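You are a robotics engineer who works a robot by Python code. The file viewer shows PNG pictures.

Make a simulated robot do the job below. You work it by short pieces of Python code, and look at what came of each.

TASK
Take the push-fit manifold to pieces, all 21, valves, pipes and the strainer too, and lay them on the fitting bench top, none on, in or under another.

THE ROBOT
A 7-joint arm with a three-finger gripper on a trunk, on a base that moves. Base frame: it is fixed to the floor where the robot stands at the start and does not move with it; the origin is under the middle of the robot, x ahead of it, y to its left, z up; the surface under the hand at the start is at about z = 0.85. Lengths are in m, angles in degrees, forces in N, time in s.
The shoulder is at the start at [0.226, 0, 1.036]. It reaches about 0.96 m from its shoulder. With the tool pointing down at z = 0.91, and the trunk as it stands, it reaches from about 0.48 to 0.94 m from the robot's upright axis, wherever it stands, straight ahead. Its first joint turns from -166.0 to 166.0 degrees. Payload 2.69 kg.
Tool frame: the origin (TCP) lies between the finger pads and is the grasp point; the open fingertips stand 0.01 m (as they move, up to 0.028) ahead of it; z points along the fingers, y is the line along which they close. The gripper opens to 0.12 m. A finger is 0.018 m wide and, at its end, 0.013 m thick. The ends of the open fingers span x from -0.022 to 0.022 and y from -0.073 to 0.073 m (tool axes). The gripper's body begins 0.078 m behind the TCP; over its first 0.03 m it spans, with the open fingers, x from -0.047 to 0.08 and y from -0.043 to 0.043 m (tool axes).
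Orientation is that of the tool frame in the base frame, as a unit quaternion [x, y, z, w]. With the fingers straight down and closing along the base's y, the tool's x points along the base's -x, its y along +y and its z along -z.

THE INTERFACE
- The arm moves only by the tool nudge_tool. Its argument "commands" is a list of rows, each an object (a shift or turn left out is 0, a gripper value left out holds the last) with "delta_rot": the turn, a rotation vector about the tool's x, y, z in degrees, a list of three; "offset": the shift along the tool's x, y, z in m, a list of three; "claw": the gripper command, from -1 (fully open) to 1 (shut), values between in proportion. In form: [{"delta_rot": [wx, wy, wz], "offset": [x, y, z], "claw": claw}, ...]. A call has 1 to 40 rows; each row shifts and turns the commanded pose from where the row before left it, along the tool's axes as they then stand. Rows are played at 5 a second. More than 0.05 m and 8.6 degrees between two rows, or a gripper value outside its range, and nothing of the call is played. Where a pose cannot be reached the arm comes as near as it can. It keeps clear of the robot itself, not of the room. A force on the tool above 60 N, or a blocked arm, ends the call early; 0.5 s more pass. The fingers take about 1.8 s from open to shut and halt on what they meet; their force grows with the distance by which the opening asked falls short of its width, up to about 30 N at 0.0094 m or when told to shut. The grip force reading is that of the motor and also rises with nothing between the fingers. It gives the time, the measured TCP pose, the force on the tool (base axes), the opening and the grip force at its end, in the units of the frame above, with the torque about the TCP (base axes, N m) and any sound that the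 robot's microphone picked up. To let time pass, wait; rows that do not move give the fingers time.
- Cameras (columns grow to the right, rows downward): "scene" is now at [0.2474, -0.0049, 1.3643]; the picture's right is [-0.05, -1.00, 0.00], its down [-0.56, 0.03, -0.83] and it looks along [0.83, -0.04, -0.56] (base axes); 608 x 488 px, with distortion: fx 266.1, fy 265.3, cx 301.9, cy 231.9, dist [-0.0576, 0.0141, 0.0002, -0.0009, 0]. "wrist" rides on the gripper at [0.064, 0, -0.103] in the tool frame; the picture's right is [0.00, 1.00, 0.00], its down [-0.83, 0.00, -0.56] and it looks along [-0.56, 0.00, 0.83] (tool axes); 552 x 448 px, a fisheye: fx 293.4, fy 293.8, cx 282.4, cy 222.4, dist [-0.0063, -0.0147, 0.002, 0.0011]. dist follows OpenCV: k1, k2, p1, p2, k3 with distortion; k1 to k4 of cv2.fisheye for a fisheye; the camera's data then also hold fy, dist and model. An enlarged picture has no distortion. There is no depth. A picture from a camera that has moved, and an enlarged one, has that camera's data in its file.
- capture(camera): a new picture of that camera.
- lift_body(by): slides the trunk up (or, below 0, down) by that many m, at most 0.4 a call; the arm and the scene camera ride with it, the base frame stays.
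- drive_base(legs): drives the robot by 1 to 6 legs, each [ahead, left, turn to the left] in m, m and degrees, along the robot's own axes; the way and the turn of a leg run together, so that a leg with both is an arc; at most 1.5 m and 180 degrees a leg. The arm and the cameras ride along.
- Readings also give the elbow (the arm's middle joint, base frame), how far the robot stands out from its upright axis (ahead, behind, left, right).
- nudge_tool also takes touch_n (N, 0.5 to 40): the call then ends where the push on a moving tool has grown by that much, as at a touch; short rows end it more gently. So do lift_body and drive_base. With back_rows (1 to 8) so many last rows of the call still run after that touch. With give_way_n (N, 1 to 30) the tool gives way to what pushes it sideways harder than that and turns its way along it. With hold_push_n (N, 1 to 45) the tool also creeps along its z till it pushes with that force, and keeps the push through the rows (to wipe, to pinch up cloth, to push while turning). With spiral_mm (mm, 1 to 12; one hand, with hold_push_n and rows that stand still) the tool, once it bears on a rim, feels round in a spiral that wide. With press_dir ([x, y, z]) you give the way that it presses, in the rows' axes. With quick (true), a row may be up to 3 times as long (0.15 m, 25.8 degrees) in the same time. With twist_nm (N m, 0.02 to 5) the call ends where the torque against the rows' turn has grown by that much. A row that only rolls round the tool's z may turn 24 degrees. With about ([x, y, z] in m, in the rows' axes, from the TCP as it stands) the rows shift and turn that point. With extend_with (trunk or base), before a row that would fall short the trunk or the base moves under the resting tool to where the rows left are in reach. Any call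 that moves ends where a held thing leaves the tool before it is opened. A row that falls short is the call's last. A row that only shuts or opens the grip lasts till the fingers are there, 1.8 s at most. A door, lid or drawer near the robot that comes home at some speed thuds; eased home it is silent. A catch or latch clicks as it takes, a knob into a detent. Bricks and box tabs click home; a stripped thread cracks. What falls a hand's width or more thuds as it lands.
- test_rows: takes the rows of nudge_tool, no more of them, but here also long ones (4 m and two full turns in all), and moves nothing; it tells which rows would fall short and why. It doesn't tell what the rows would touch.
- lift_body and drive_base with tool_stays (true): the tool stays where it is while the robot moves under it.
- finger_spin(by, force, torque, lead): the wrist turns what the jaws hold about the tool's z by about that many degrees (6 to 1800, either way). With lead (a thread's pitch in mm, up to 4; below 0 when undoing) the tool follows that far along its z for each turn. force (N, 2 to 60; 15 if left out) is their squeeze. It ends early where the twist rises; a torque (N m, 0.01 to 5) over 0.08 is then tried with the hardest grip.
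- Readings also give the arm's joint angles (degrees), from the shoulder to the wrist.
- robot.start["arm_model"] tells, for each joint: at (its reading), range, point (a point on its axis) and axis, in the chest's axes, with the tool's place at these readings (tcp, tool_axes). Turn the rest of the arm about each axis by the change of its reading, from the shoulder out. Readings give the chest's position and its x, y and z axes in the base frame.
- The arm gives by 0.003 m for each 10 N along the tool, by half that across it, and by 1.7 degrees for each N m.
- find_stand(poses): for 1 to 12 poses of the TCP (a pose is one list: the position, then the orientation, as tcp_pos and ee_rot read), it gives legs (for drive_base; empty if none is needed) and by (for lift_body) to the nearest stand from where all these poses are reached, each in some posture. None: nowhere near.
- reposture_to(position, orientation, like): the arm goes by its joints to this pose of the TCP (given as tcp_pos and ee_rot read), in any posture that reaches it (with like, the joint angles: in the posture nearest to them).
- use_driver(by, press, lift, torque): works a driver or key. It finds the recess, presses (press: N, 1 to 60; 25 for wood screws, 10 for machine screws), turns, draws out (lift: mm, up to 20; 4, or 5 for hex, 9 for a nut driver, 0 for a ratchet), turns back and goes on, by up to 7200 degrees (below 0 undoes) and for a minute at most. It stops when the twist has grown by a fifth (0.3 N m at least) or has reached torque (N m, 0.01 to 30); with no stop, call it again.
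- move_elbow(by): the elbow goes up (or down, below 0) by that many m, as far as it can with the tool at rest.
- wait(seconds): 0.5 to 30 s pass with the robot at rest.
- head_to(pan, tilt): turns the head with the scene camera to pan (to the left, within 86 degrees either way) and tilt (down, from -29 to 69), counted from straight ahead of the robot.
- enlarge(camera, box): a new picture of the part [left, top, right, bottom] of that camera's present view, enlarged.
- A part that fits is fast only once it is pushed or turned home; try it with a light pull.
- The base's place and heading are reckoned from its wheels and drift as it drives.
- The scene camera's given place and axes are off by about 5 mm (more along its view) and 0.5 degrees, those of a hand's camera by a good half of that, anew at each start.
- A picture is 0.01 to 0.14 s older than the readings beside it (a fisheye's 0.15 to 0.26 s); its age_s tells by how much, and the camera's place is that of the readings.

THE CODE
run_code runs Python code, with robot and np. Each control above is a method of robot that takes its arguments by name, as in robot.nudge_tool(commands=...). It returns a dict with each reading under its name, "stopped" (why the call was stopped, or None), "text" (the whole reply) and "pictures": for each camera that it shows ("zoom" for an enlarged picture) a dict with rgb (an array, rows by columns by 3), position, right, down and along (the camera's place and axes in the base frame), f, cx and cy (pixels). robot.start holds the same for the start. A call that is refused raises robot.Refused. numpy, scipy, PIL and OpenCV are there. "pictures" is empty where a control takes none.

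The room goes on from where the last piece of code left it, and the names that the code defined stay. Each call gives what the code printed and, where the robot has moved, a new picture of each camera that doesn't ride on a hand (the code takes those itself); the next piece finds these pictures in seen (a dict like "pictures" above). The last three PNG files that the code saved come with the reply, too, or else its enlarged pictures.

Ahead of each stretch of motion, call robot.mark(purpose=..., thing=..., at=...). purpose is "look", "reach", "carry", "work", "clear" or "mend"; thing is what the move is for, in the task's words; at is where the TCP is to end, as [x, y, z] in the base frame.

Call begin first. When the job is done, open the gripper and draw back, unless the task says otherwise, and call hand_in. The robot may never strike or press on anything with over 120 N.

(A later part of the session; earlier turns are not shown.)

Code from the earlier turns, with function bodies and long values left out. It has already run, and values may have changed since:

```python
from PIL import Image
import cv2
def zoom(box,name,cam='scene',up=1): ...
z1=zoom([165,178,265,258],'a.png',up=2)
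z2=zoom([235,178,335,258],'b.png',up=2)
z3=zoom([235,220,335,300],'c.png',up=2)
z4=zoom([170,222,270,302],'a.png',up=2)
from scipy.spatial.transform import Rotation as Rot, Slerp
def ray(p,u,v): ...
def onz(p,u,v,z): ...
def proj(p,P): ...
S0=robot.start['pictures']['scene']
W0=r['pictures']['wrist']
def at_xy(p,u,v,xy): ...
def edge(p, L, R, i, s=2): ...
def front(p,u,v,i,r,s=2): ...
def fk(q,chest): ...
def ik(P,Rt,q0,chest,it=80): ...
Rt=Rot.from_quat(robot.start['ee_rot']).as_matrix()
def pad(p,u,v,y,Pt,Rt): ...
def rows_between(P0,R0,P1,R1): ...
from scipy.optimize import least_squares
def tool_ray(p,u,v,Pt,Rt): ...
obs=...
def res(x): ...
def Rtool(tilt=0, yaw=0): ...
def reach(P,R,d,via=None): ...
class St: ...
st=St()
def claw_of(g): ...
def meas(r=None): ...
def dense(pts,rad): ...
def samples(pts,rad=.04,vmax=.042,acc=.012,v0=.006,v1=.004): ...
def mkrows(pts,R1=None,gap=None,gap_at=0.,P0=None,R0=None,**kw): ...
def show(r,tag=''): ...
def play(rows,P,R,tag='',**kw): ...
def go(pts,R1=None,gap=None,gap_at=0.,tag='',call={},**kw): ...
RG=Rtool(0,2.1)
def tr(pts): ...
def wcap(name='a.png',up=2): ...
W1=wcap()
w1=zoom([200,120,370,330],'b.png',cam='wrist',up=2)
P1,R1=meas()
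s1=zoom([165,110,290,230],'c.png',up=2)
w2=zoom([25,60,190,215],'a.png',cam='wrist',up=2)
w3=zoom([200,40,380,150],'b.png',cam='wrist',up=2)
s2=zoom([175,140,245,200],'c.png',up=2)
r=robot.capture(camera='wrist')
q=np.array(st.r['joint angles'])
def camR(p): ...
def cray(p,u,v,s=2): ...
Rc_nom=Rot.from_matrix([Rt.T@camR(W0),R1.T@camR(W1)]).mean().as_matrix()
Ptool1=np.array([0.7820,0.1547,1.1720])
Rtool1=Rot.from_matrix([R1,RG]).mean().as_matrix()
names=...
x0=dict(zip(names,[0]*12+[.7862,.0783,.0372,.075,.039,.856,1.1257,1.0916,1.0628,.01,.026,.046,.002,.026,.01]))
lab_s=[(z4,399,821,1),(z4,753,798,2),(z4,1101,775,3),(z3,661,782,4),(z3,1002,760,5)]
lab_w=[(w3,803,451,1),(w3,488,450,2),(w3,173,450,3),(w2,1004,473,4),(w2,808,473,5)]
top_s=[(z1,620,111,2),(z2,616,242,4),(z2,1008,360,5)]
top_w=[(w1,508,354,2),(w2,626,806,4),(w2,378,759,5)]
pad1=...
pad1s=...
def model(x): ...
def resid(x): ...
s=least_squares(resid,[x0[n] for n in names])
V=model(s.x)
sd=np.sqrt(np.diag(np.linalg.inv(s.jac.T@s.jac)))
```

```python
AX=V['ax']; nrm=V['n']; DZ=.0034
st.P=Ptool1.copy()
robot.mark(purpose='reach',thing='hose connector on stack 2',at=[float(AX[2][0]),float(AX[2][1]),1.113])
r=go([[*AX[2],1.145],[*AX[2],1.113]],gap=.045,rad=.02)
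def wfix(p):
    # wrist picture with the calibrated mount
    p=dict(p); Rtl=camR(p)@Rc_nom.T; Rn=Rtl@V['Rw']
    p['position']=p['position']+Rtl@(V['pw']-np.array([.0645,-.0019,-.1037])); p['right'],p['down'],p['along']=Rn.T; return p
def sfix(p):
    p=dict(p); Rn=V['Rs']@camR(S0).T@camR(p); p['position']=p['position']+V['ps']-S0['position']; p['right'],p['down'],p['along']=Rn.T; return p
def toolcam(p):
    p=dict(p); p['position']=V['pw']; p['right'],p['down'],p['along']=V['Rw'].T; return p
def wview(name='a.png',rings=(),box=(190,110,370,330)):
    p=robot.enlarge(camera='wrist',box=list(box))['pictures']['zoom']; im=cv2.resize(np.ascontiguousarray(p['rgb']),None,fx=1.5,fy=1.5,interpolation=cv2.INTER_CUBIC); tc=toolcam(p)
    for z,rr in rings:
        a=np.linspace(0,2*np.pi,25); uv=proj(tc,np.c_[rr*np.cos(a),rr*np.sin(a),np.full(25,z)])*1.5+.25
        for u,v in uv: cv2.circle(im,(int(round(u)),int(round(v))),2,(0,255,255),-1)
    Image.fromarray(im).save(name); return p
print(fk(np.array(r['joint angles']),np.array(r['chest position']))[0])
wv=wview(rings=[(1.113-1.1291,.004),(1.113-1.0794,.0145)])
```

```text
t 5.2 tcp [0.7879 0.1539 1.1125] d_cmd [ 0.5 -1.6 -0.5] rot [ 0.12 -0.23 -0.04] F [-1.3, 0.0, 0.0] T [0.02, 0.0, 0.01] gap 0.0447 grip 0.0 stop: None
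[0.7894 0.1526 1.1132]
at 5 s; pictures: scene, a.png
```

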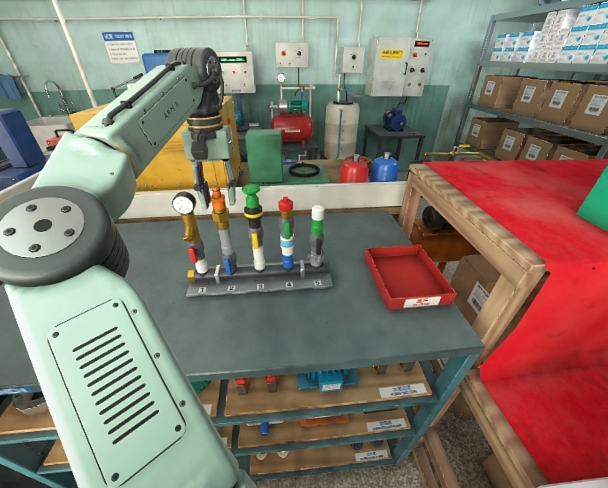

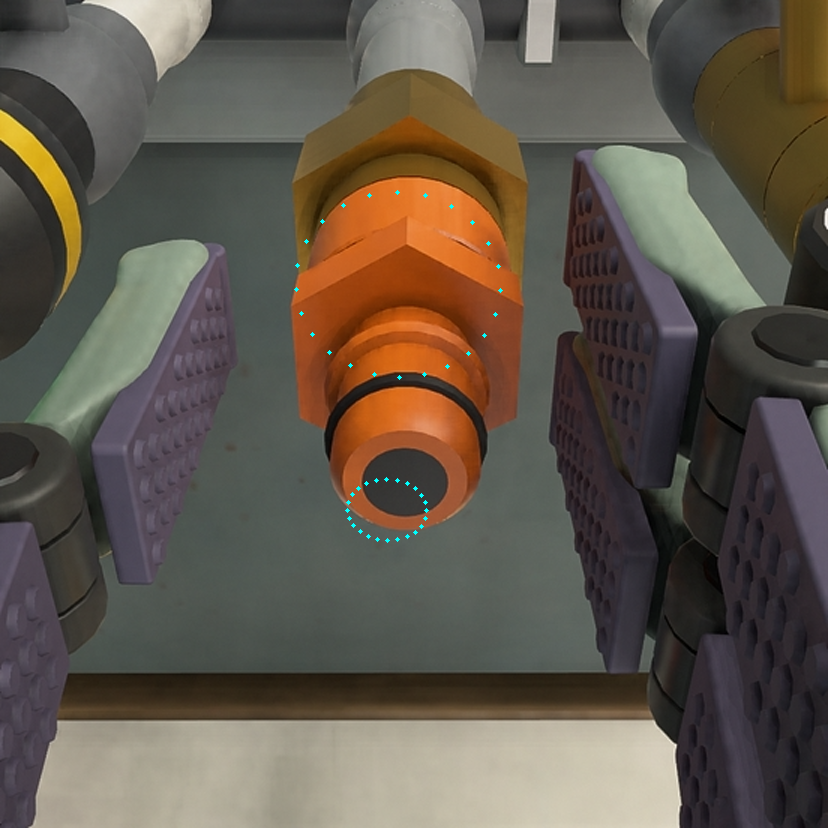

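```python
st.P=np.array([.7888,.1540,1.111])
def hold(n=1,gap=None,tag='',**kw):
    rows=[dict(offset=[0,0,0]) for _ in range(n)]
    if gap is not None: rows[0]['claw']=claw_of(gap)
    return play(rows,st.P,st.R,tag,**kw)
tgt=st.P+[-.002,.0017,0]
row=rows_between(st.P,st.R,tgt,st.R); row['claw']=claw_of(.036)
r=play([row,dict(claw=claw_of(.018)),dict(offset=[0,0,0]),dict(offset=[0,0,0]),dict(offset=[0,0,0])],tgt,st.R)
wv=wview(rings=[(1.113-1.1291,.004),(1.113-1.0794,.0145)])
zoom([175,160,255,230],'b.png',up=1.5);
```

```text
t 7.2 tcp [0.7861 0.1549 1.1127] d_cmd [-0.7 -0.8  1.7] rot [ 0.01 -0.34 -0.04] F [0.8, -0.6, 1.6] T [-0.07, 0.01, 0.03] gap 0.0284 grip 27.3 stop: None
at 7 s; pictures: scene, a.png, b.png
```

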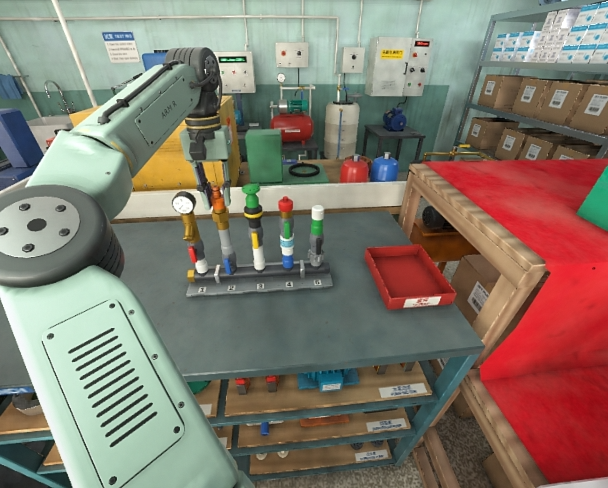

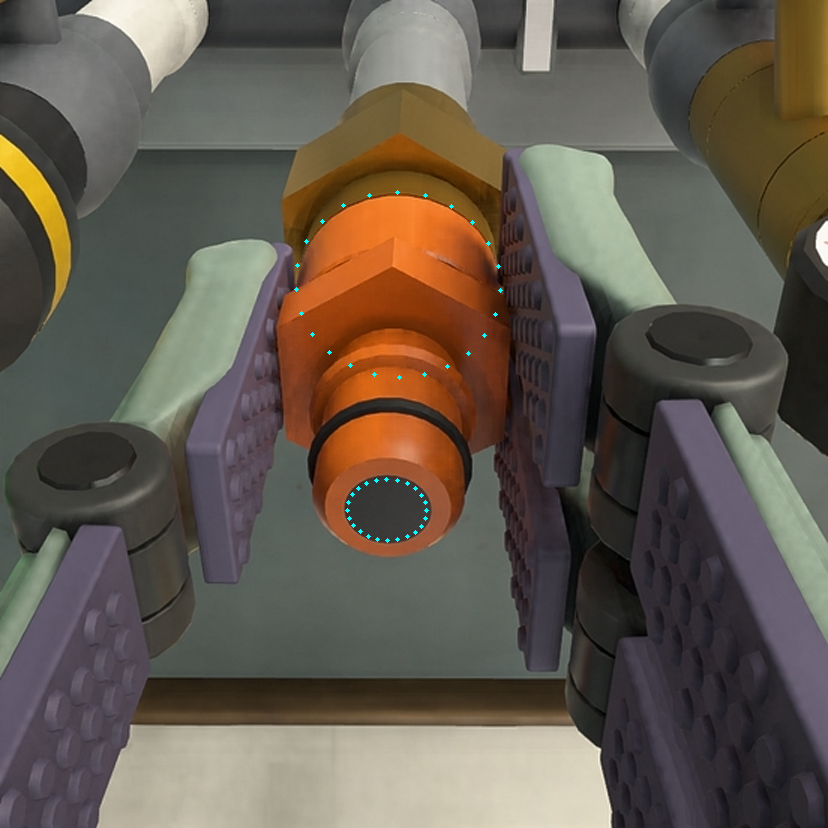

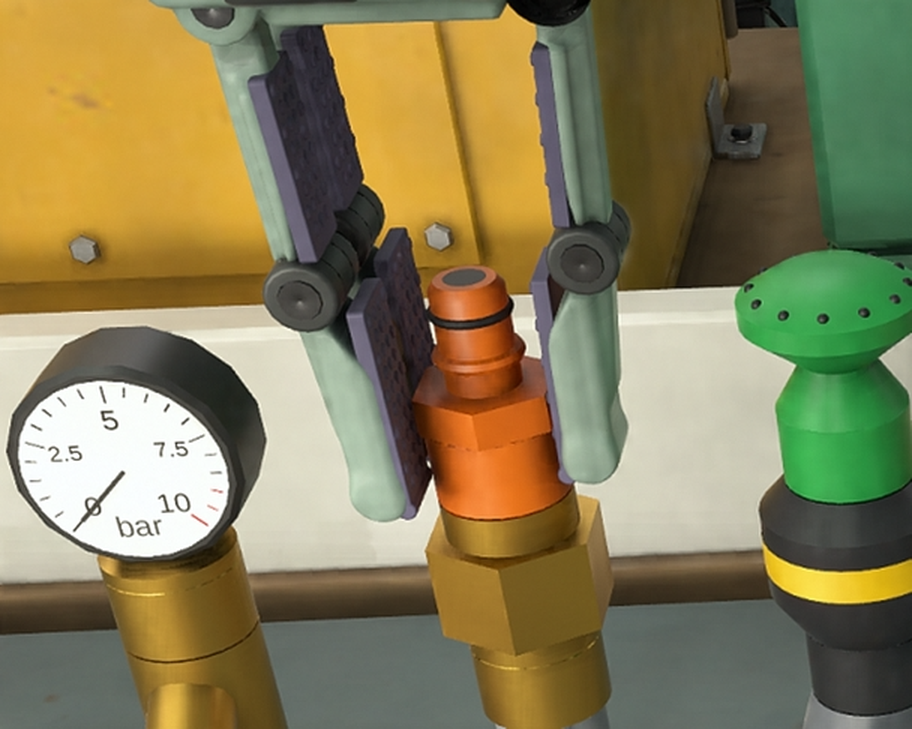

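```python
off=st.P[:2]-AX[2]; AX={i:AX[i]+off for i in AX}; DZ=.0014; print(AX)
robot.mark(purpose='work',thing='hose connector on stack 2',at=[float(AX[2][0]),float(AX[2][1]),1.139])
rows=[dict(offset=[0,0,-d]) for d in [.002,.002,.002,.002,.003,.003,.004,.005,.005]]
r=play(rows,st.P+[0,0,.028],st.R,touch_n=18); print(r['text'])
wv=wview(rings=[(1.113-1.1291,.004),(1.113-1.0794,.0145)])
zoom([165,150,345,305],'b.png',up=2);
```

```text
{1: array([0.7838, 0.2305]), 2: array([0.7868, 0.1557]), 3: array([0.7898, 0.0809]), 4: array([0.7928, 0.006 ]), 5: array([ 0.7958, -0.0688])}
 t 9.5 tcp [0.7865 0.1561 1.1379] d_cmd [-0.3  0.4 -1.1] rot [-0.11 -0.12  0.08] F [-0.2, 0.5, -0.7] T [0.01, -0.04, 0.01] gap 0.0284 grip 27.7 stop: None heard: pop
time_s: 9.5
tcp_pos: [0.7865, 0.1561, 1.1379]
ee_rot: [-0.019, 1.0, -0.001, 0.001]
contact_force: [-0.2, 0.5, -0.7]
torque: [0.01, -0.04, 0.01]
finger_gap: 0.0284
grip_force: 27.7
joint angles: [-47.3, 121.1, 83.4, 54.4, -113.1, -112.2, -15.7]
elbow: [0.4584, 0.2005, 1.2239]
joints allow a turn about the tool's z of: [190.0, -150.0]
trunk travel left (down, up): [-0.613, 0.0]
robot x, y, heading: [0.0, -0.0012, 0.0]
stands out: [0.833, 0.306, 0.306, 0.306]
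chest position: [0.127, -0.0011, 1.0354]
chest axes: [[1.0, 0.0, 0.0], [0.0, 1.0, 0.0], [0.0, 0.0, 1.0]]
head pan, tilt: [-3.1, 34.1]
heard: pop
at 10 s; pictures: scene, a.png, b.png
```

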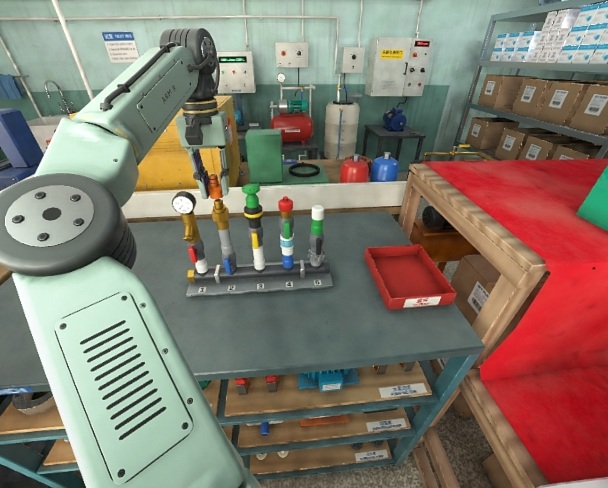

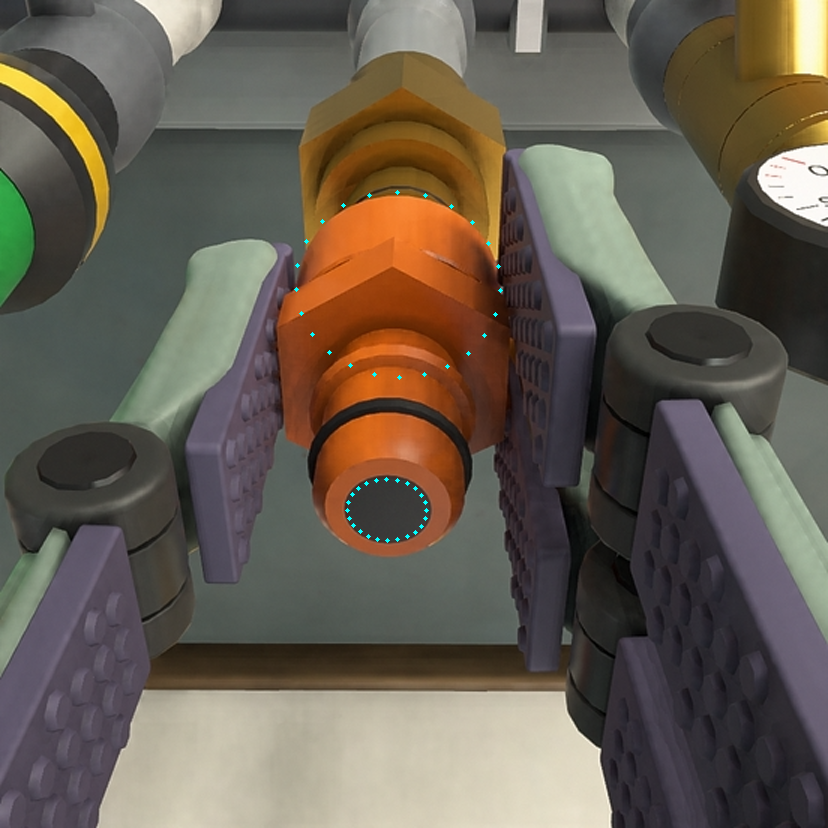

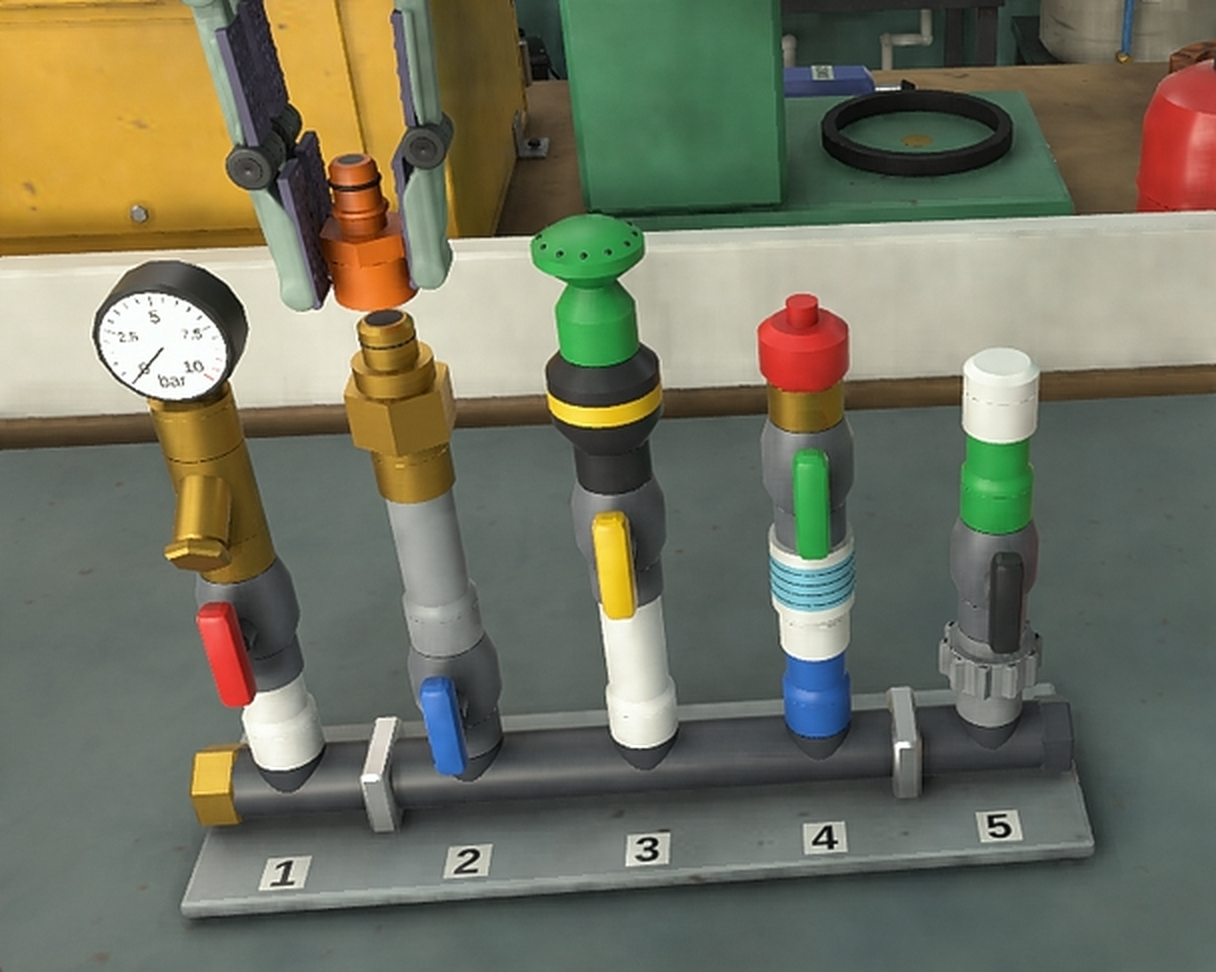

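```python
adir=np.array([-nrm[1],nrm[0]])
def spot(u,v): return AX[3]+nrm*u+adir*v
SP={}
for k in range(8):
    SP['A%d'%k]=spot(-.115,-.21+.083*k); SP['B%d'%k]=spot(-.195,-.21+.083*k)
SP.update(C0=spot(-.03,.275),C1=spot(-.03,.36),D0=spot(.055,.275),D1=spot(.055,.36))
print(SP)
s_=SP['B7']; zb=.0336
robot.mark(purpose='carry',thing='hose connector',at=[float(s_[0]),float(s_[1]),.85+zb])
rows,P,R=mkrows([[*(AX[2]-nrm*.10),1.13],[*s_,.97],[*s_,.862+zb]],rad=[.07,.06]); t=robot.test_rows(commands=rows)['text']; print(len(rows),t)
if 'every row' in t:
    play(rows,P,R)
    r=play([dict(offset=[0,0,.002])]*9,st.P-[0,0,.018],st.R,touch_n=3); print(r['text'])
    wv=wview(rings=[(-.0161,.004),(zb,.0145)])
```

```text
{'A0': array([ 0.6833, -0.1336]), 'B0': array([ 0.6034, -0.1368]), 'A1': array([ 0.68  , -0.0507]), 'B1': array([ 0.6001, -0.0539]), 'A2': array([0.6767, 0.0323]), 'B2': array([0.5967, 0.0291]), 'A3': array([0.6733, 0.1152]), 'B3': array([0.5934, 0.112 ]), 'A4': array([0.67  , 0.1981]), 'B4': array([0.5901, 0.1949]), 'A5': array([0.6667, 0.2811]), 'B5': array([0.5867, 0.2779]), 'A6': array([0.6633, 0.364 ]), 'B6': array([0.5834, 0.3608]), 'A7': array([0.66  , 0.4469]), 'B7': array([0.5801, 0.4437]), 'C0': array([0.7488, 0.3544]), 'C1': array([0.7454, 0.4394]), 'D0': array([0.8337, 0.3578]), 'D1': array([0.8303, 0.4428])}
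16 every row is in reach
 t 13.2 tcp [0.5788 0.445  0.8966] d_cmd [-1.3  1.3  1. ] rot [-0.11 -0.12  0.08] F [0.1, -0.2, -0.4] T [-0.02, -0.01, 0.02] gap 0.0284 grip 27.5 stop: None
 t 15.4 tcp [0.58   0.4432 0.8841] d_cmd [-0.1 -0.5  6.5] rot [-0.11 -0.12  0.08] F [0.3, -0.4, 0.9] T [0.02, -0.07, 0.0] gap 0.0284 grip 27.5 stop: stopped in row 9: the force on the tool changed by as much as was asked; the commanded pose now lies on the row's line, as far along as the tool got
time_s: 15.4
tcp_pos: [0.58, 0.4432, 0.8841]
ee_rot: [-0.019, 1.0, -0.001, 0.001]
contact_force: [0.3, -0.4, 0.9]
torque: [0.02, -0.07, 0.0]
finger_gap: 0.0284
grip_force: 27.5
joint angles: [-95.0, 96.5, 84.3, 86.2, -96.2, -96.0, 6.0]
elbow: [0.2302, 0.3603, 1.077]
joints allow a turn about the tool's z of: [160.0, -180.0]
trunk travel left (down, up): [-0.61, 0.003]
robot x, y, heading: [0.0, -0.0012, 0.0]
stands out: [0.627, 0.306, 0.487, 0.306]
chest position: [0.1253, -0.0013, 1.0325]
chest axes: [[1.0, 0.0, 0.0001], [0.0, 1.0, 0.0001], [-0.0001, -0.0001, 1.0]]
head pan, tilt: [-3.1, 34.1]
stopped in row 9: the force on the tool changed by as much as was asked; the commanded pose now lies on the row's line, as far along as the tool got
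at 15 s; pictures: scene, a.png
```

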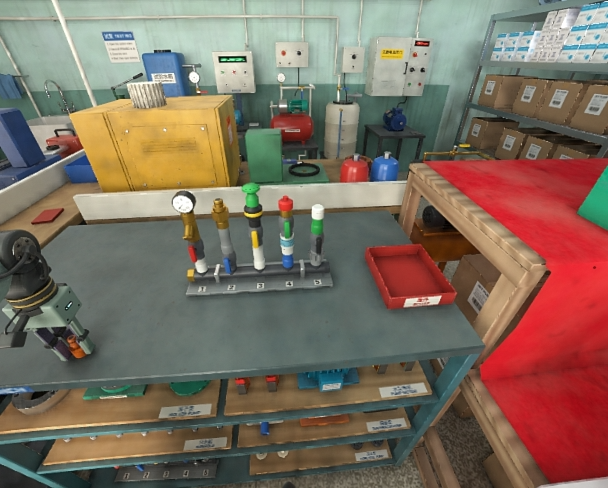

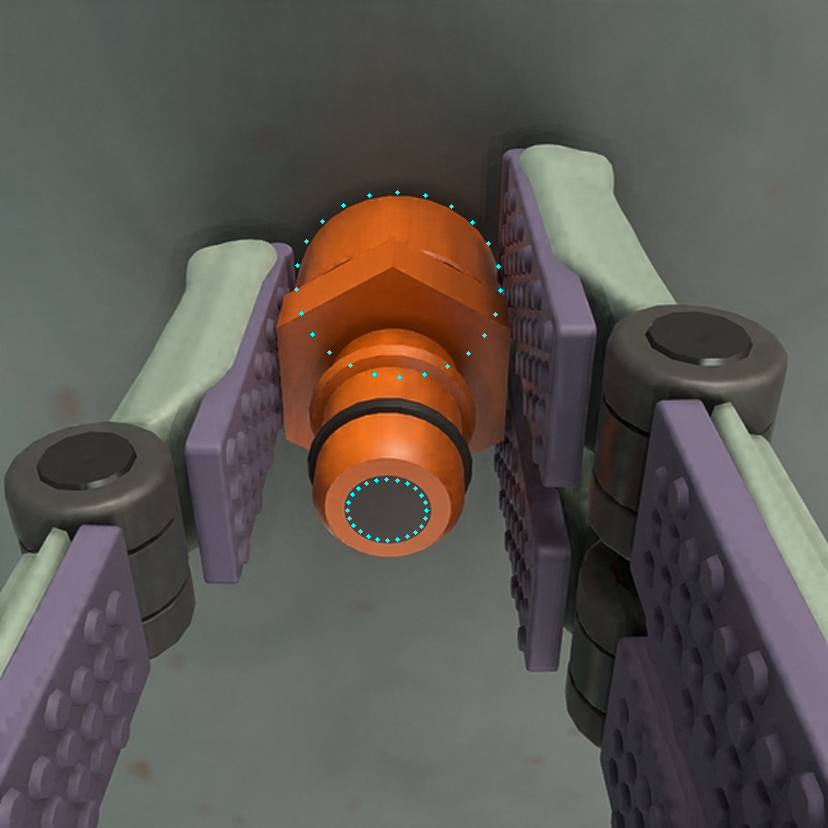

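```python
ZB=.8503
st.P=np.array([*s_,.8836])
# name: stack, bottom z, height (with spigot), tip above bottom, width, spot
Z0=.8917+DZ
PARTS={
'gauge':(1,1.044+DZ,.068,.030,.047,'D1'),
'sprinkler':(3,1.076+DZ,.050,.022,.040,'B5'),
'red air vent':(4,1.044+DZ,.048,.014,.034,'B3'),
'white end cap':(5,1.0354+DZ,.028,.006,.029,'B0'),
'regulator':(3,1.0213+DZ,.070,.020,.0425,'B4'),
'check valve':(2,1.0214+DZ,.070,.018,.038,'B6'),
'green pipe':(5,.9934+DZ,.057,.006,.029,'B1'),
'strainer':(1,.989+DZ,.070,.020,.029,'D0'),
'green valve':(4,.988+DZ,.070,.020,.036,'A3'),
'yellow valve':(3,.9662+DZ,.070,.020,.036,'A5'),
'grey pipe':(2,.947+DZ,.090,.035,.025,'A7'),
'black valve':(5,.9377+DZ,.070,.020,.036,'A0'),
'red valve':(1,.934+DZ,.070,.020,.036,'C1'),
'filter':(4,.934+DZ,.070,.020,.035,'B2'),
'long white pipe':(3,Z0,.090,.035,.025,'A4'),
'blue valve':(2,Z0,.070,.020,.036,'A6'),
'short white pipe':(1,Z0,.057,.006,.029,'C0'),
'blue pipe':(4,Z0,.057,.006,.029,'A2'),
'union':(5,Z0,.061,.014,.043,'A1')}
TIP=.0275
def fl(a): return [float(x) for x in a]
def gpose(n):
    i,b,h,t,w,sp=PARTS[n]; return np.array([*AX[i],b+t+TIP])
st.held=dict(name='hose connector',h=.05,w=.029,zb=.0336)
def checked(rows):
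    t=robot.test_rows(commands=rows)['text']
    if 'every row' not in t: raise RuntimeError(t)
def release_and_reach(n,via=None):
    H=st.held; i,b,h,t,w,sp=PARTS[n]; G=gpose(n)
    here=st.P.copy(); zc=ZB+H['h']+TIP+.012
    zpre=b+h+TIP+.012
    up=np.array([here[0],here[1],max(zc,.975)+.03])
    pts=[up]+(via if via is not None else [[*(AX[i]-nrm*.085),zpre+.005]])+[[*AX[i],zpre],G]
    rads=[up[2]-zc]+[.05]*(len(pts)-3)+[.03]
    rows,P,R=mkrows(pts,gap=w+.022,gap_at=.3,rad=rads); checked(rows)
    robot.mark(purpose='clear',thing=H['name'],at=fl(up))
    r=play([dict(claw=claw_of(H['w']+.02))],st.P,st.R,'open')
    robot.mark(purpose='reach',thing=n,at=fl(G))
    r=play(rows,P,R,'reach '+n); st.held=None
    return r
release_and_reach('gauge',via=[[.68,.26,1.15]])
i,b,h,t,w,sp=PARTS['gauge']; zb=t+TIP
wv=wview(rings=[(zb,.0145),(zb-.0447,.0235)],box=(170,110,390,330))
zoom([145,160,245,240],'b.png',up=1.5);
```

```text
open t 16.2 tcp [0.58   0.4431 0.884 ] d_cmd [-0.1 -0.6  0.4] rot [-0.11 -0.12  0.08] F [0.6, -1.0, -0.2] T [0.01, -0.02, 0.0] gap 0.0494 grip 0.0 stop: None
reach gauge t 19.7 tcp [0.7828 0.2293 1.1021] d_cmd [-1.  -1.2 -0.8] rot [ 0.   -0.11  0.08] F [0.3, 0.3, -0.9] T [0.02, 0.03, -0.02] gap 0.0693 grip 0.1 stop: None
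at 20 s; pictures: scene, a.png, b.png
```

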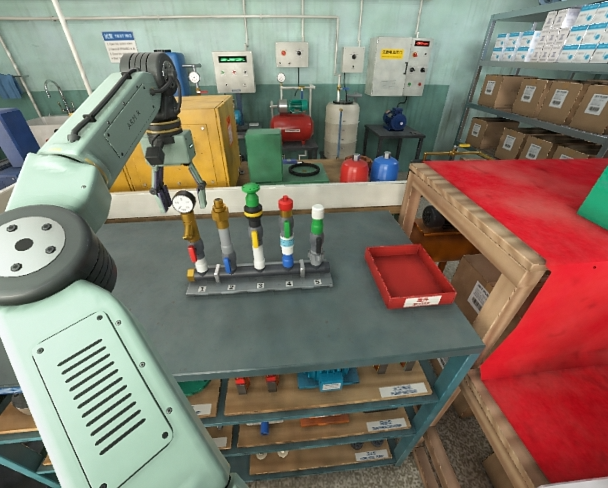

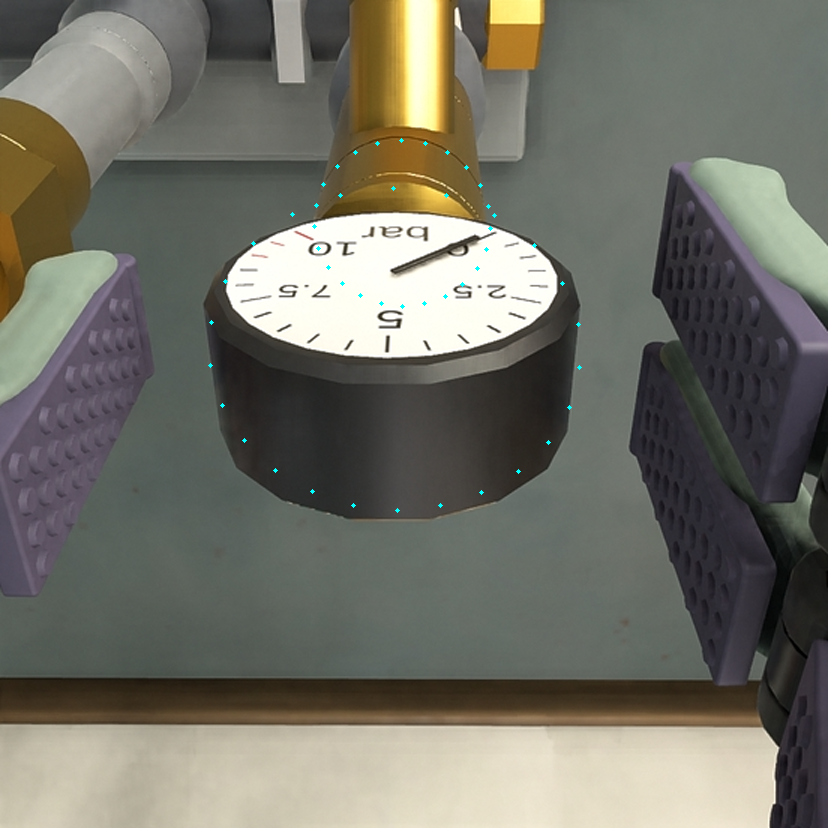

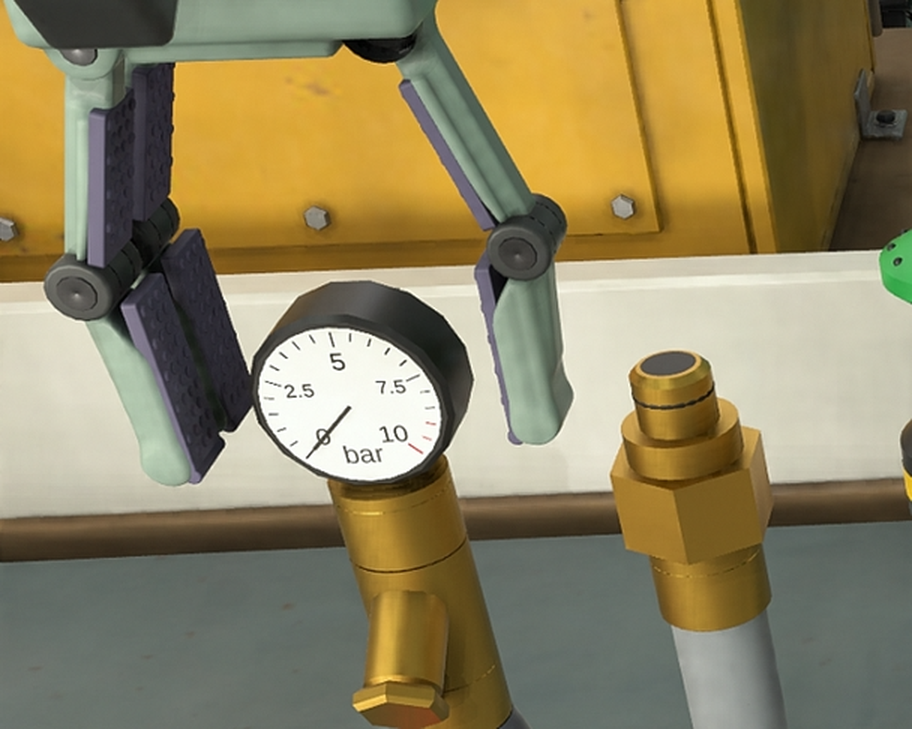

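```python
def grip_and_pull(n,guard=25,shift=None):
    i,b,h,t,w,sp=PARTS[n]
    z=dict(offset=[0,0,0])
    if shift is not None:
        tgt=st.P+np.array(shift); row=rows_between(st.P,st.R,tgt,st.R); row['claw']=claw_of(w+.008); rows=[row,dict(claw=claw_of(w-.013)),z]
    else: tgt=st.P; rows=[dict(claw=claw_of(w-.013)),z]
    r=play(rows,tgt,st.R,'grip')
    F=np.array(r['contact_force'])
    if r['stopped'] or abs(r['finger_gap']-w)>.005 or np.linalg.norm(F[:2])>9 or r['grip_force']<18: raise RuntimeError('grip looks off')
    st.held=dict(name=n,h=h,w=r['finger_gap'],zb=t+TIP,sp=sp,i=i)
    robot.mark(purpose='work',thing=n,at=fl(st.P+[0,0,.027]))
    rows=[dict(offset=[0,0,-d]) for d in [.002,.002,.002,.003,.004,.004,.005,.005]]
    P0=st.P.copy(); r=play(rows,st.P+[0,0,.027],st.R,'pull',touch_n=guard)
    if r['stopped']: st.P[:2]=P0[:2]; raise RuntimeError('pull stopped')
    return r
r=grip_and_pull('gauge')
wv=wview(rings=[(zb,.0145),(zb-.0447,.0235)],box=(170,110,390,330))
zoom([145,150,345,305],'b.png',up=1.5);
for sp in ('D1','D0','C1'):
    s_=SP[sp]; rows,P,R=mkrows([[*(AX[1]+adir*.08),st.P[2]],[*s_,1.0],[*s_,ZB+zb+.004]],rad=[.06,.05]); print(sp,robot.test_rows(commands=rows)['text'])
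```

```text
grip t 20.9 tcp [0.7827 0.2294 1.1026] d_cmd [-1.1 -1.1 -0.3] rot [ 0.   -0.11  0.08] F [1.3, 1.0, 0.1] T [0.0, -0.04, 0.02] gap 0.0459 grip 30.4 stop: None
pull t 22.9 tcp [0.7838 0.2323 1.1287] d_cmd [ 0.   1.8 -1.2] rot [-0.11 -0.12  0.08] F [0.3, -0.1, -1.1] T [-0.05, 0.04, 0.02] gap 0.0459 grip 29.8 stop: None heard: pop
D1 would fall short: row 5, 6, 7 (row 5: joint 6 at its end (1 is at the shoulder); short by 0.04 m and 0.0 degrees; no clear posture reaches the last pose from here; it does with the base 0.071 m ahead and 0.071 to the left; it does with the tool turned by [22.0, -20.0, 0.0] degrees about the base axes; with extend_with the robot looks for a place from which the rows are in reach)
D0 would fall short: row 6 (row 6: the arm is stretched; short by 0.025 m and 0.0 degrees; another posture of the arm reaches the last pose; with extend_with the robot looks for a place from which the rows are in reach)
C1 every row is in reach
at 23 s; pictures: scene, a.png, b.png
```

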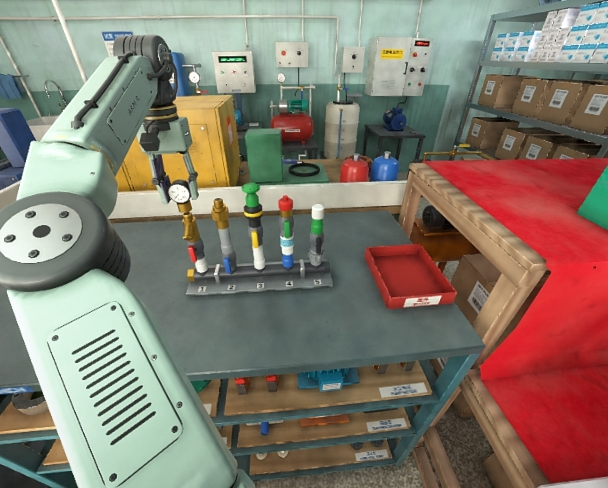

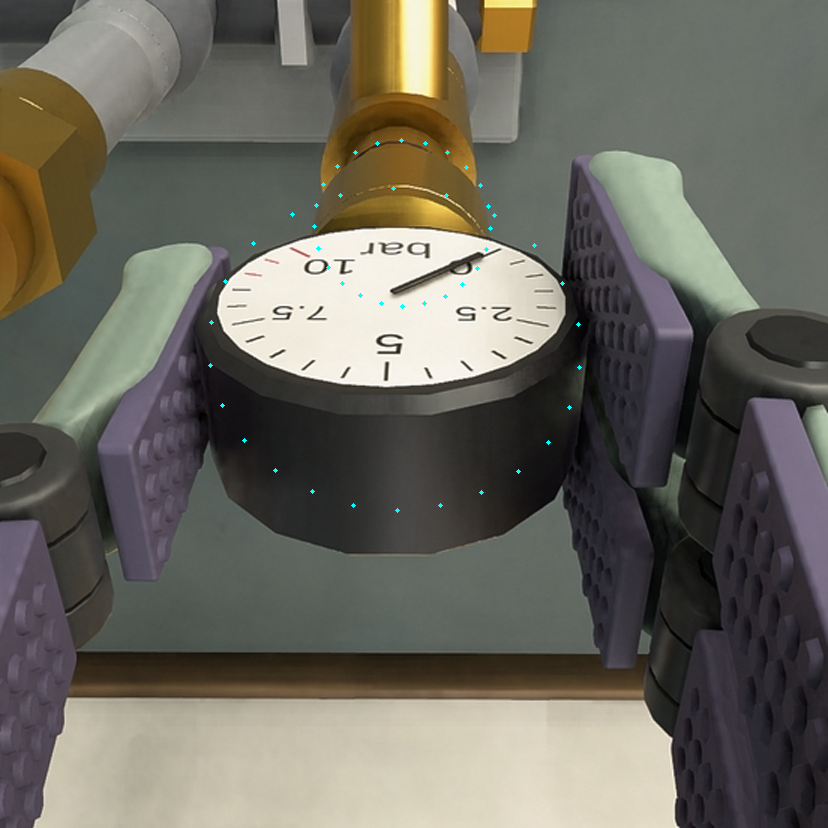

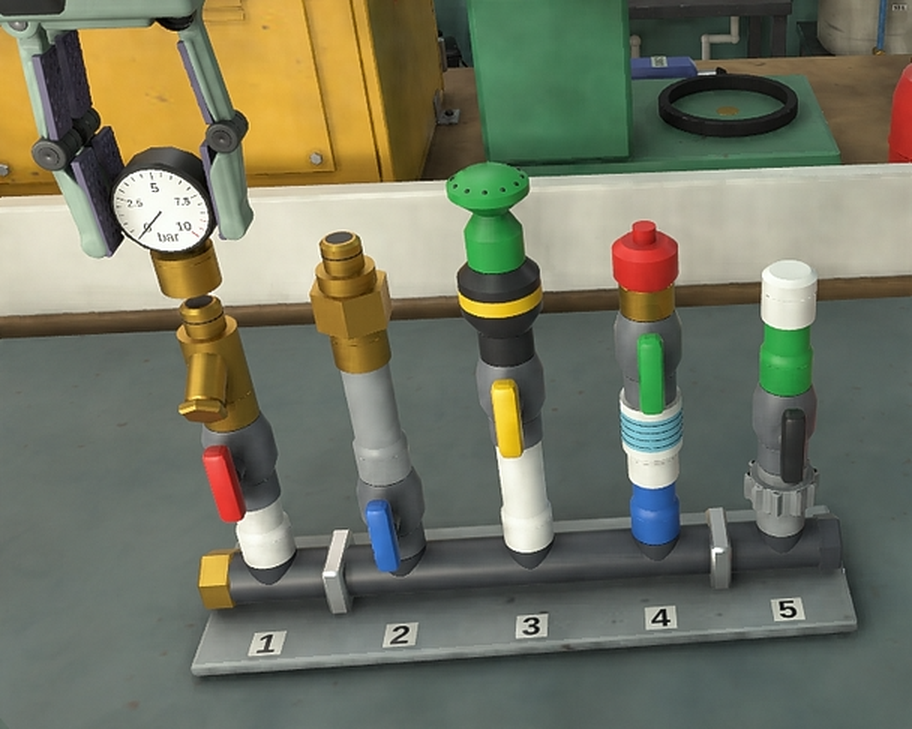

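```python
SP['A8']=spot(-.115,.454)
def setsp(n,sp): PARTS[n]=PARTS[n][:5]+(sp,)
setsp('gauge','C1'); setsp('strainer','A8'); setsp('red valve','C0'); setsp('short white pipe','D0')
st.held['sp']='C1'; st.held['zb']-=.002
placed={'hose connector':(SP['B7'],.05)}
def carry(via=None,rads=None,gapz=.005):
    H=st.held; s_=SP[H['sp']]; zb=H['zb']; i=H['i']
    zt=ZB+zb
    if via is None:
        via=[[*(AX[i]-nrm*.09),max(st.P[2],.955+zb)],[*s_,.955+zb]]; rads=[.05,.05]
    rows,P,R=mkrows(via+[[*s_,zt+gapz]],rad=rads); checked(rows)
    robot.mark(purpose='carry',thing=H['name'],at=fl([*s_,zt]))
    r=play(rows,P,R,'carry')
    if r['stopped'] or abs(r['finger_gap']-H['w'])>.003: raise RuntimeError('carry off')
    r=play([dict(offset=[0,0,.002])]*7,st.P-[0,0,.014],st.R,'down',touch_n=2.5)
    st.P[:2]=s_
    print('touch z vs expected (mm)',round((r['tcp_pos'][2]-zt)*1000,1))
    if not r['stopped']: raise RuntimeError('no touch')
    st.P[2]-=.0004
    placed[H['name']]=(s_,H['h']); return r
r=carry([[*(AX[1]+adir*.07-nrm*.025),st.P[2]],[*SP['C1'],1.0]],[.06,.05])
wv=wview(rings=[(zb,.0145),(zb-.0447,.0235)],box=(170,110,390,330))
zoom([40,220,160,330],'b.png',up=1.5);
```

```text
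carry t 25.7 tcp [0.7452 0.4403 0.9095] d_cmd [-0.2  0.9 -1.3] rot [ 0.   -0.11  0.08] F [0.4, 0.4, -0.1] T [-0.02, -0.03, -0.02] gap 0.0459 grip 29.6 stop: None
down t 27.0 tcp [0.7451 0.4397 0.9067] d_cmd [-0.3  0.3  9.9] rot [ 0.   -0.11  0.08] F [0.8, 0.5, 0.3] T [-0.02, -0.02, 0.0] gap 0.0459 grip 29.6 stop: stopped in row 4: the force on the tool changed by as much as was asked; the commanded pose now lies on the row's line, as far along as the tool got
touch z vs expected (mm) 0.9
at 27 s; pictures: scene, a.png, b.png
```

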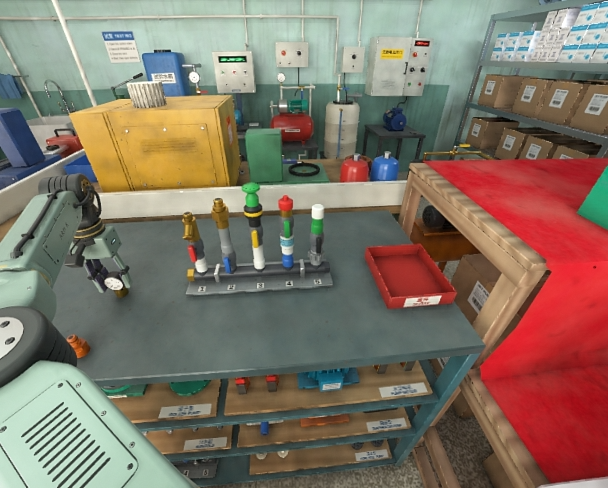

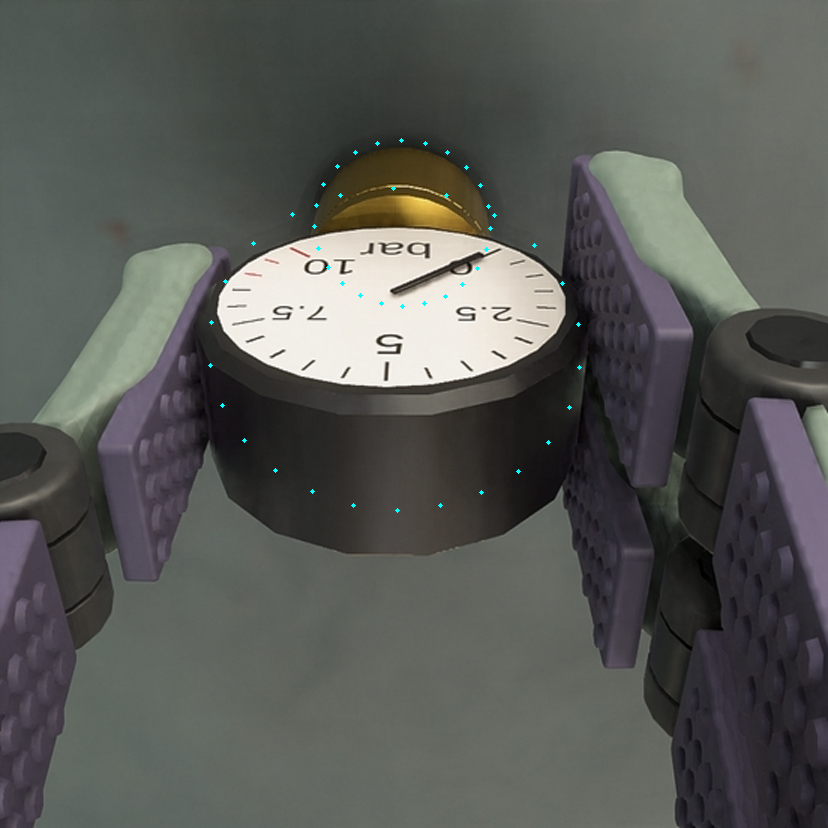

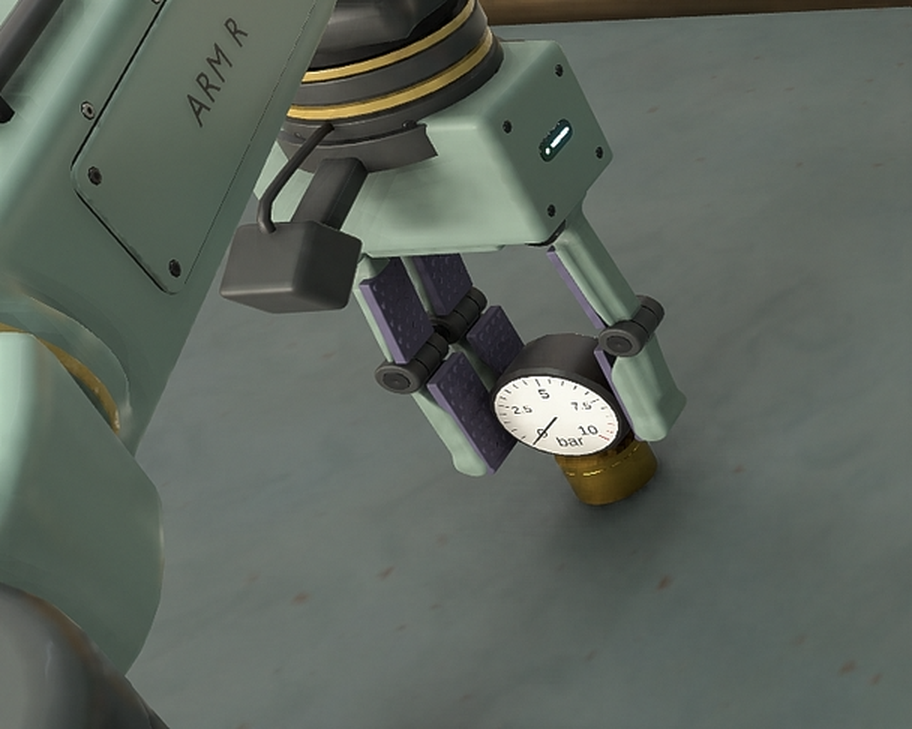

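```python
def look(n,extra=()):
    i,b,h,t,w,sp=PARTS[n]; zb=t+TIP
    return wview(rings=[(zb,.0145),(zb-h,.0075)]+list(extra),box=(170,110,390,330))
release_and_reach('sprinkler',via=[[.70,.30,1.09],[*(AX[3]-nrm*.075+adir*.03),1.168]])
look('sprinkler',[(.0495-.041,.02)]);
```

```text
open t 27.8 tcp [0.745  0.4397 0.9067] d_cmd [-0.4  0.3  0.4] rot [ 0.   -0.11  0.08] F [-0.4, 0.6, -0.2] T [0.0, 0.03, 0.01] gap 0.066 grip 0.1 stop: None
reach sprinkler t 31.7 tcp [0.7898 0.0814 1.1264] d_cmd [-0.   0.5 -0.5] rot [0.11 0.23 0.08] F [-0.1, 0.9, -0.8] T [-0.01, -0.01, 0.03] gap 0.0621 grip 0.1 stop: None
at 32 s; pictures: scene, a.png
```

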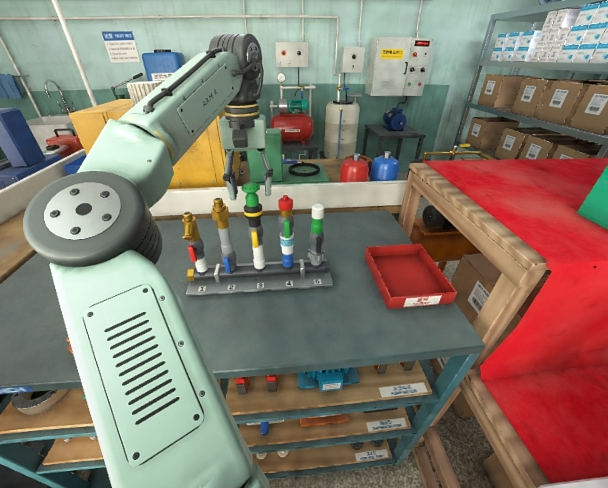

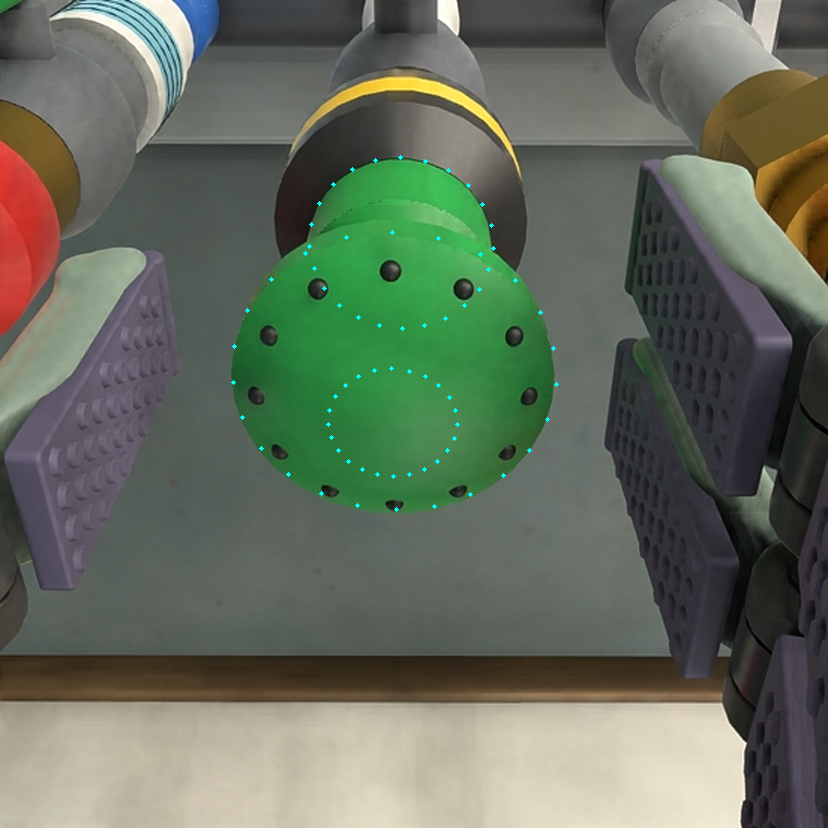

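```python
r=grip_and_pull('sprinkler')
look('sprinkler',[(.0495-.041,.02)]);
zoom([185,150,335,290],'b.png',up=1.3);
```

```text
grip t 32.8 tcp [0.7895 0.0809 1.1267] d_cmd [-0.3  0.  -0.2] rot [0.11 0.23 0.08] F [0.0, -0.2, -0.1] T [0.0, -0.02, 0.06] gap 0.0385 grip 29.7 stop: None
pull t 34.9 tcp [0.7901 0.0822 1.1553] d_cmd [0.3 1.3 1.4] rot [0.11 0.12 0.08] F [0.6, 0.7, 0.1] T [0.03, -0.01, 0.0] gap 0.0385 grip 29.8 stop: None heard: pop
at 35 s; pictures: scene, a.png, b.png
```

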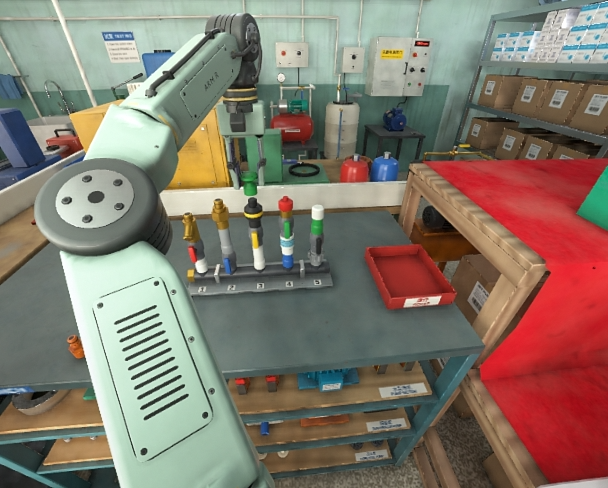

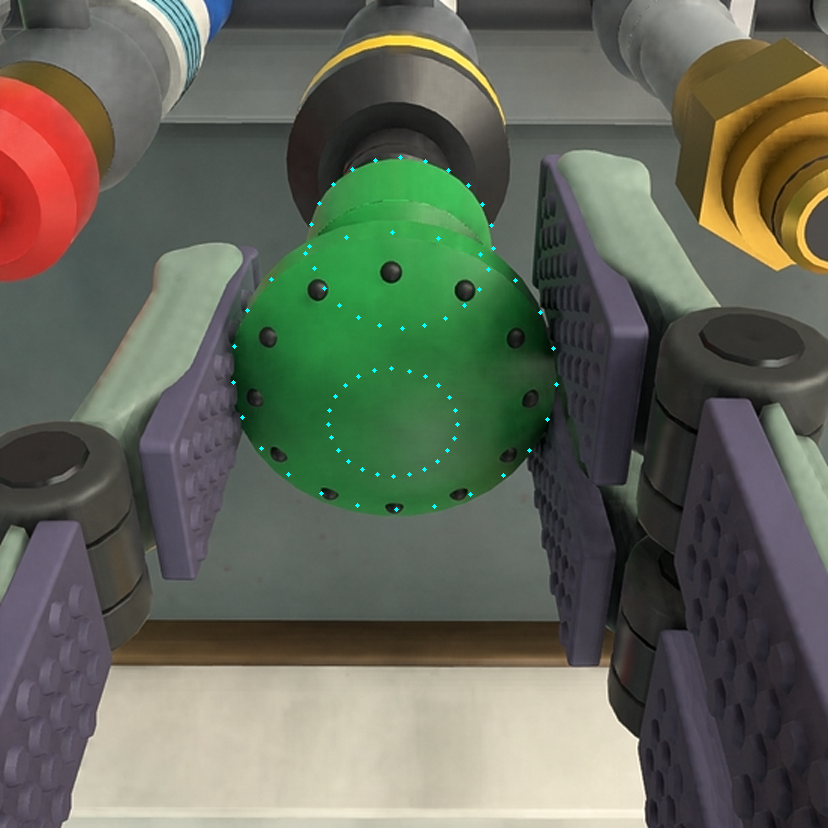

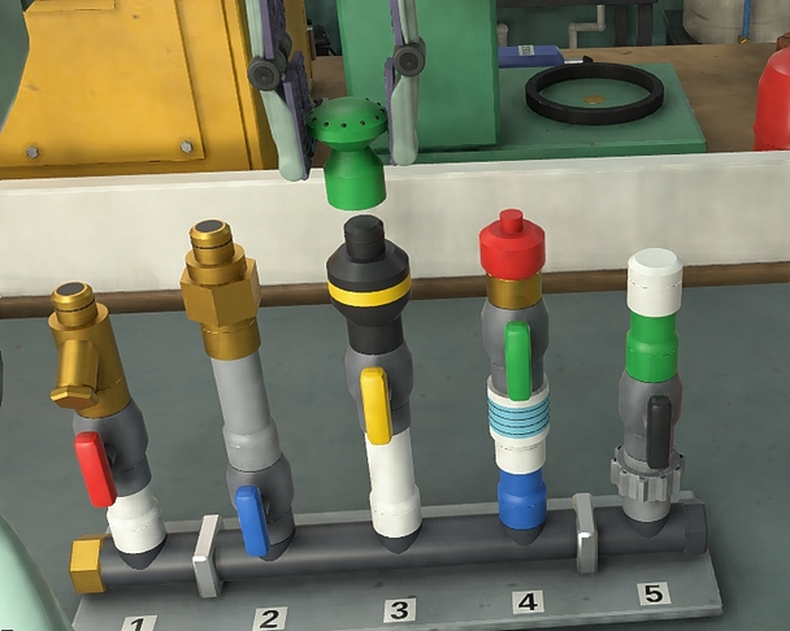

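```python
carry()
release_and_reach('red air vent')
look('red air vent');
```

```text
carry t 38.1 tcp [0.5853 0.2773 0.9062] d_cmd [-1.4 -0.6  1.4] rot [ 0.11  0.   -0.04] F [-0.1, 0.5, 0.1] T [0.02, -0.03, 0.0] gap 0.0385 grip 29.7 stop: None
down t 39.8 tcp [0.5872 0.2782 0.8979] d_cmd [0.5 0.3 7.1] rot [ 0.    0.   -0.04] F [0.1, 0.2, 0.6] T [0.0, 0.02, -0.01] gap 0.0385 grip 29.9 stop: stopped in row 6: the force on the tool changed by as much as was asked; the commanded pose now lies on the row's line, as far along as the tool got
touch z vs expected (mm) -1.9
open t 40.6 tcp [0.5872 0.2782 0.8979] d_cmd [0.5 0.3 0.4] rot [ 0.    0.   -0.04] F [0.0, 0.0, -0.5] T [0.01, 0.03, -0.02] gap 0.058 grip 0.1 stop: None
reach red air vent t 44.2 tcp [0.7932 0.0067 1.0854] d_cmd [ 0.4  0.7 -1.5] rot [0.11 0.   0.19] F [0.1, -0.2, -0.6] T [0.0, -0.01, -0.01] gap 0.056 grip 0.1 stop: None
at 44 s; pictures: scene, a.png
```

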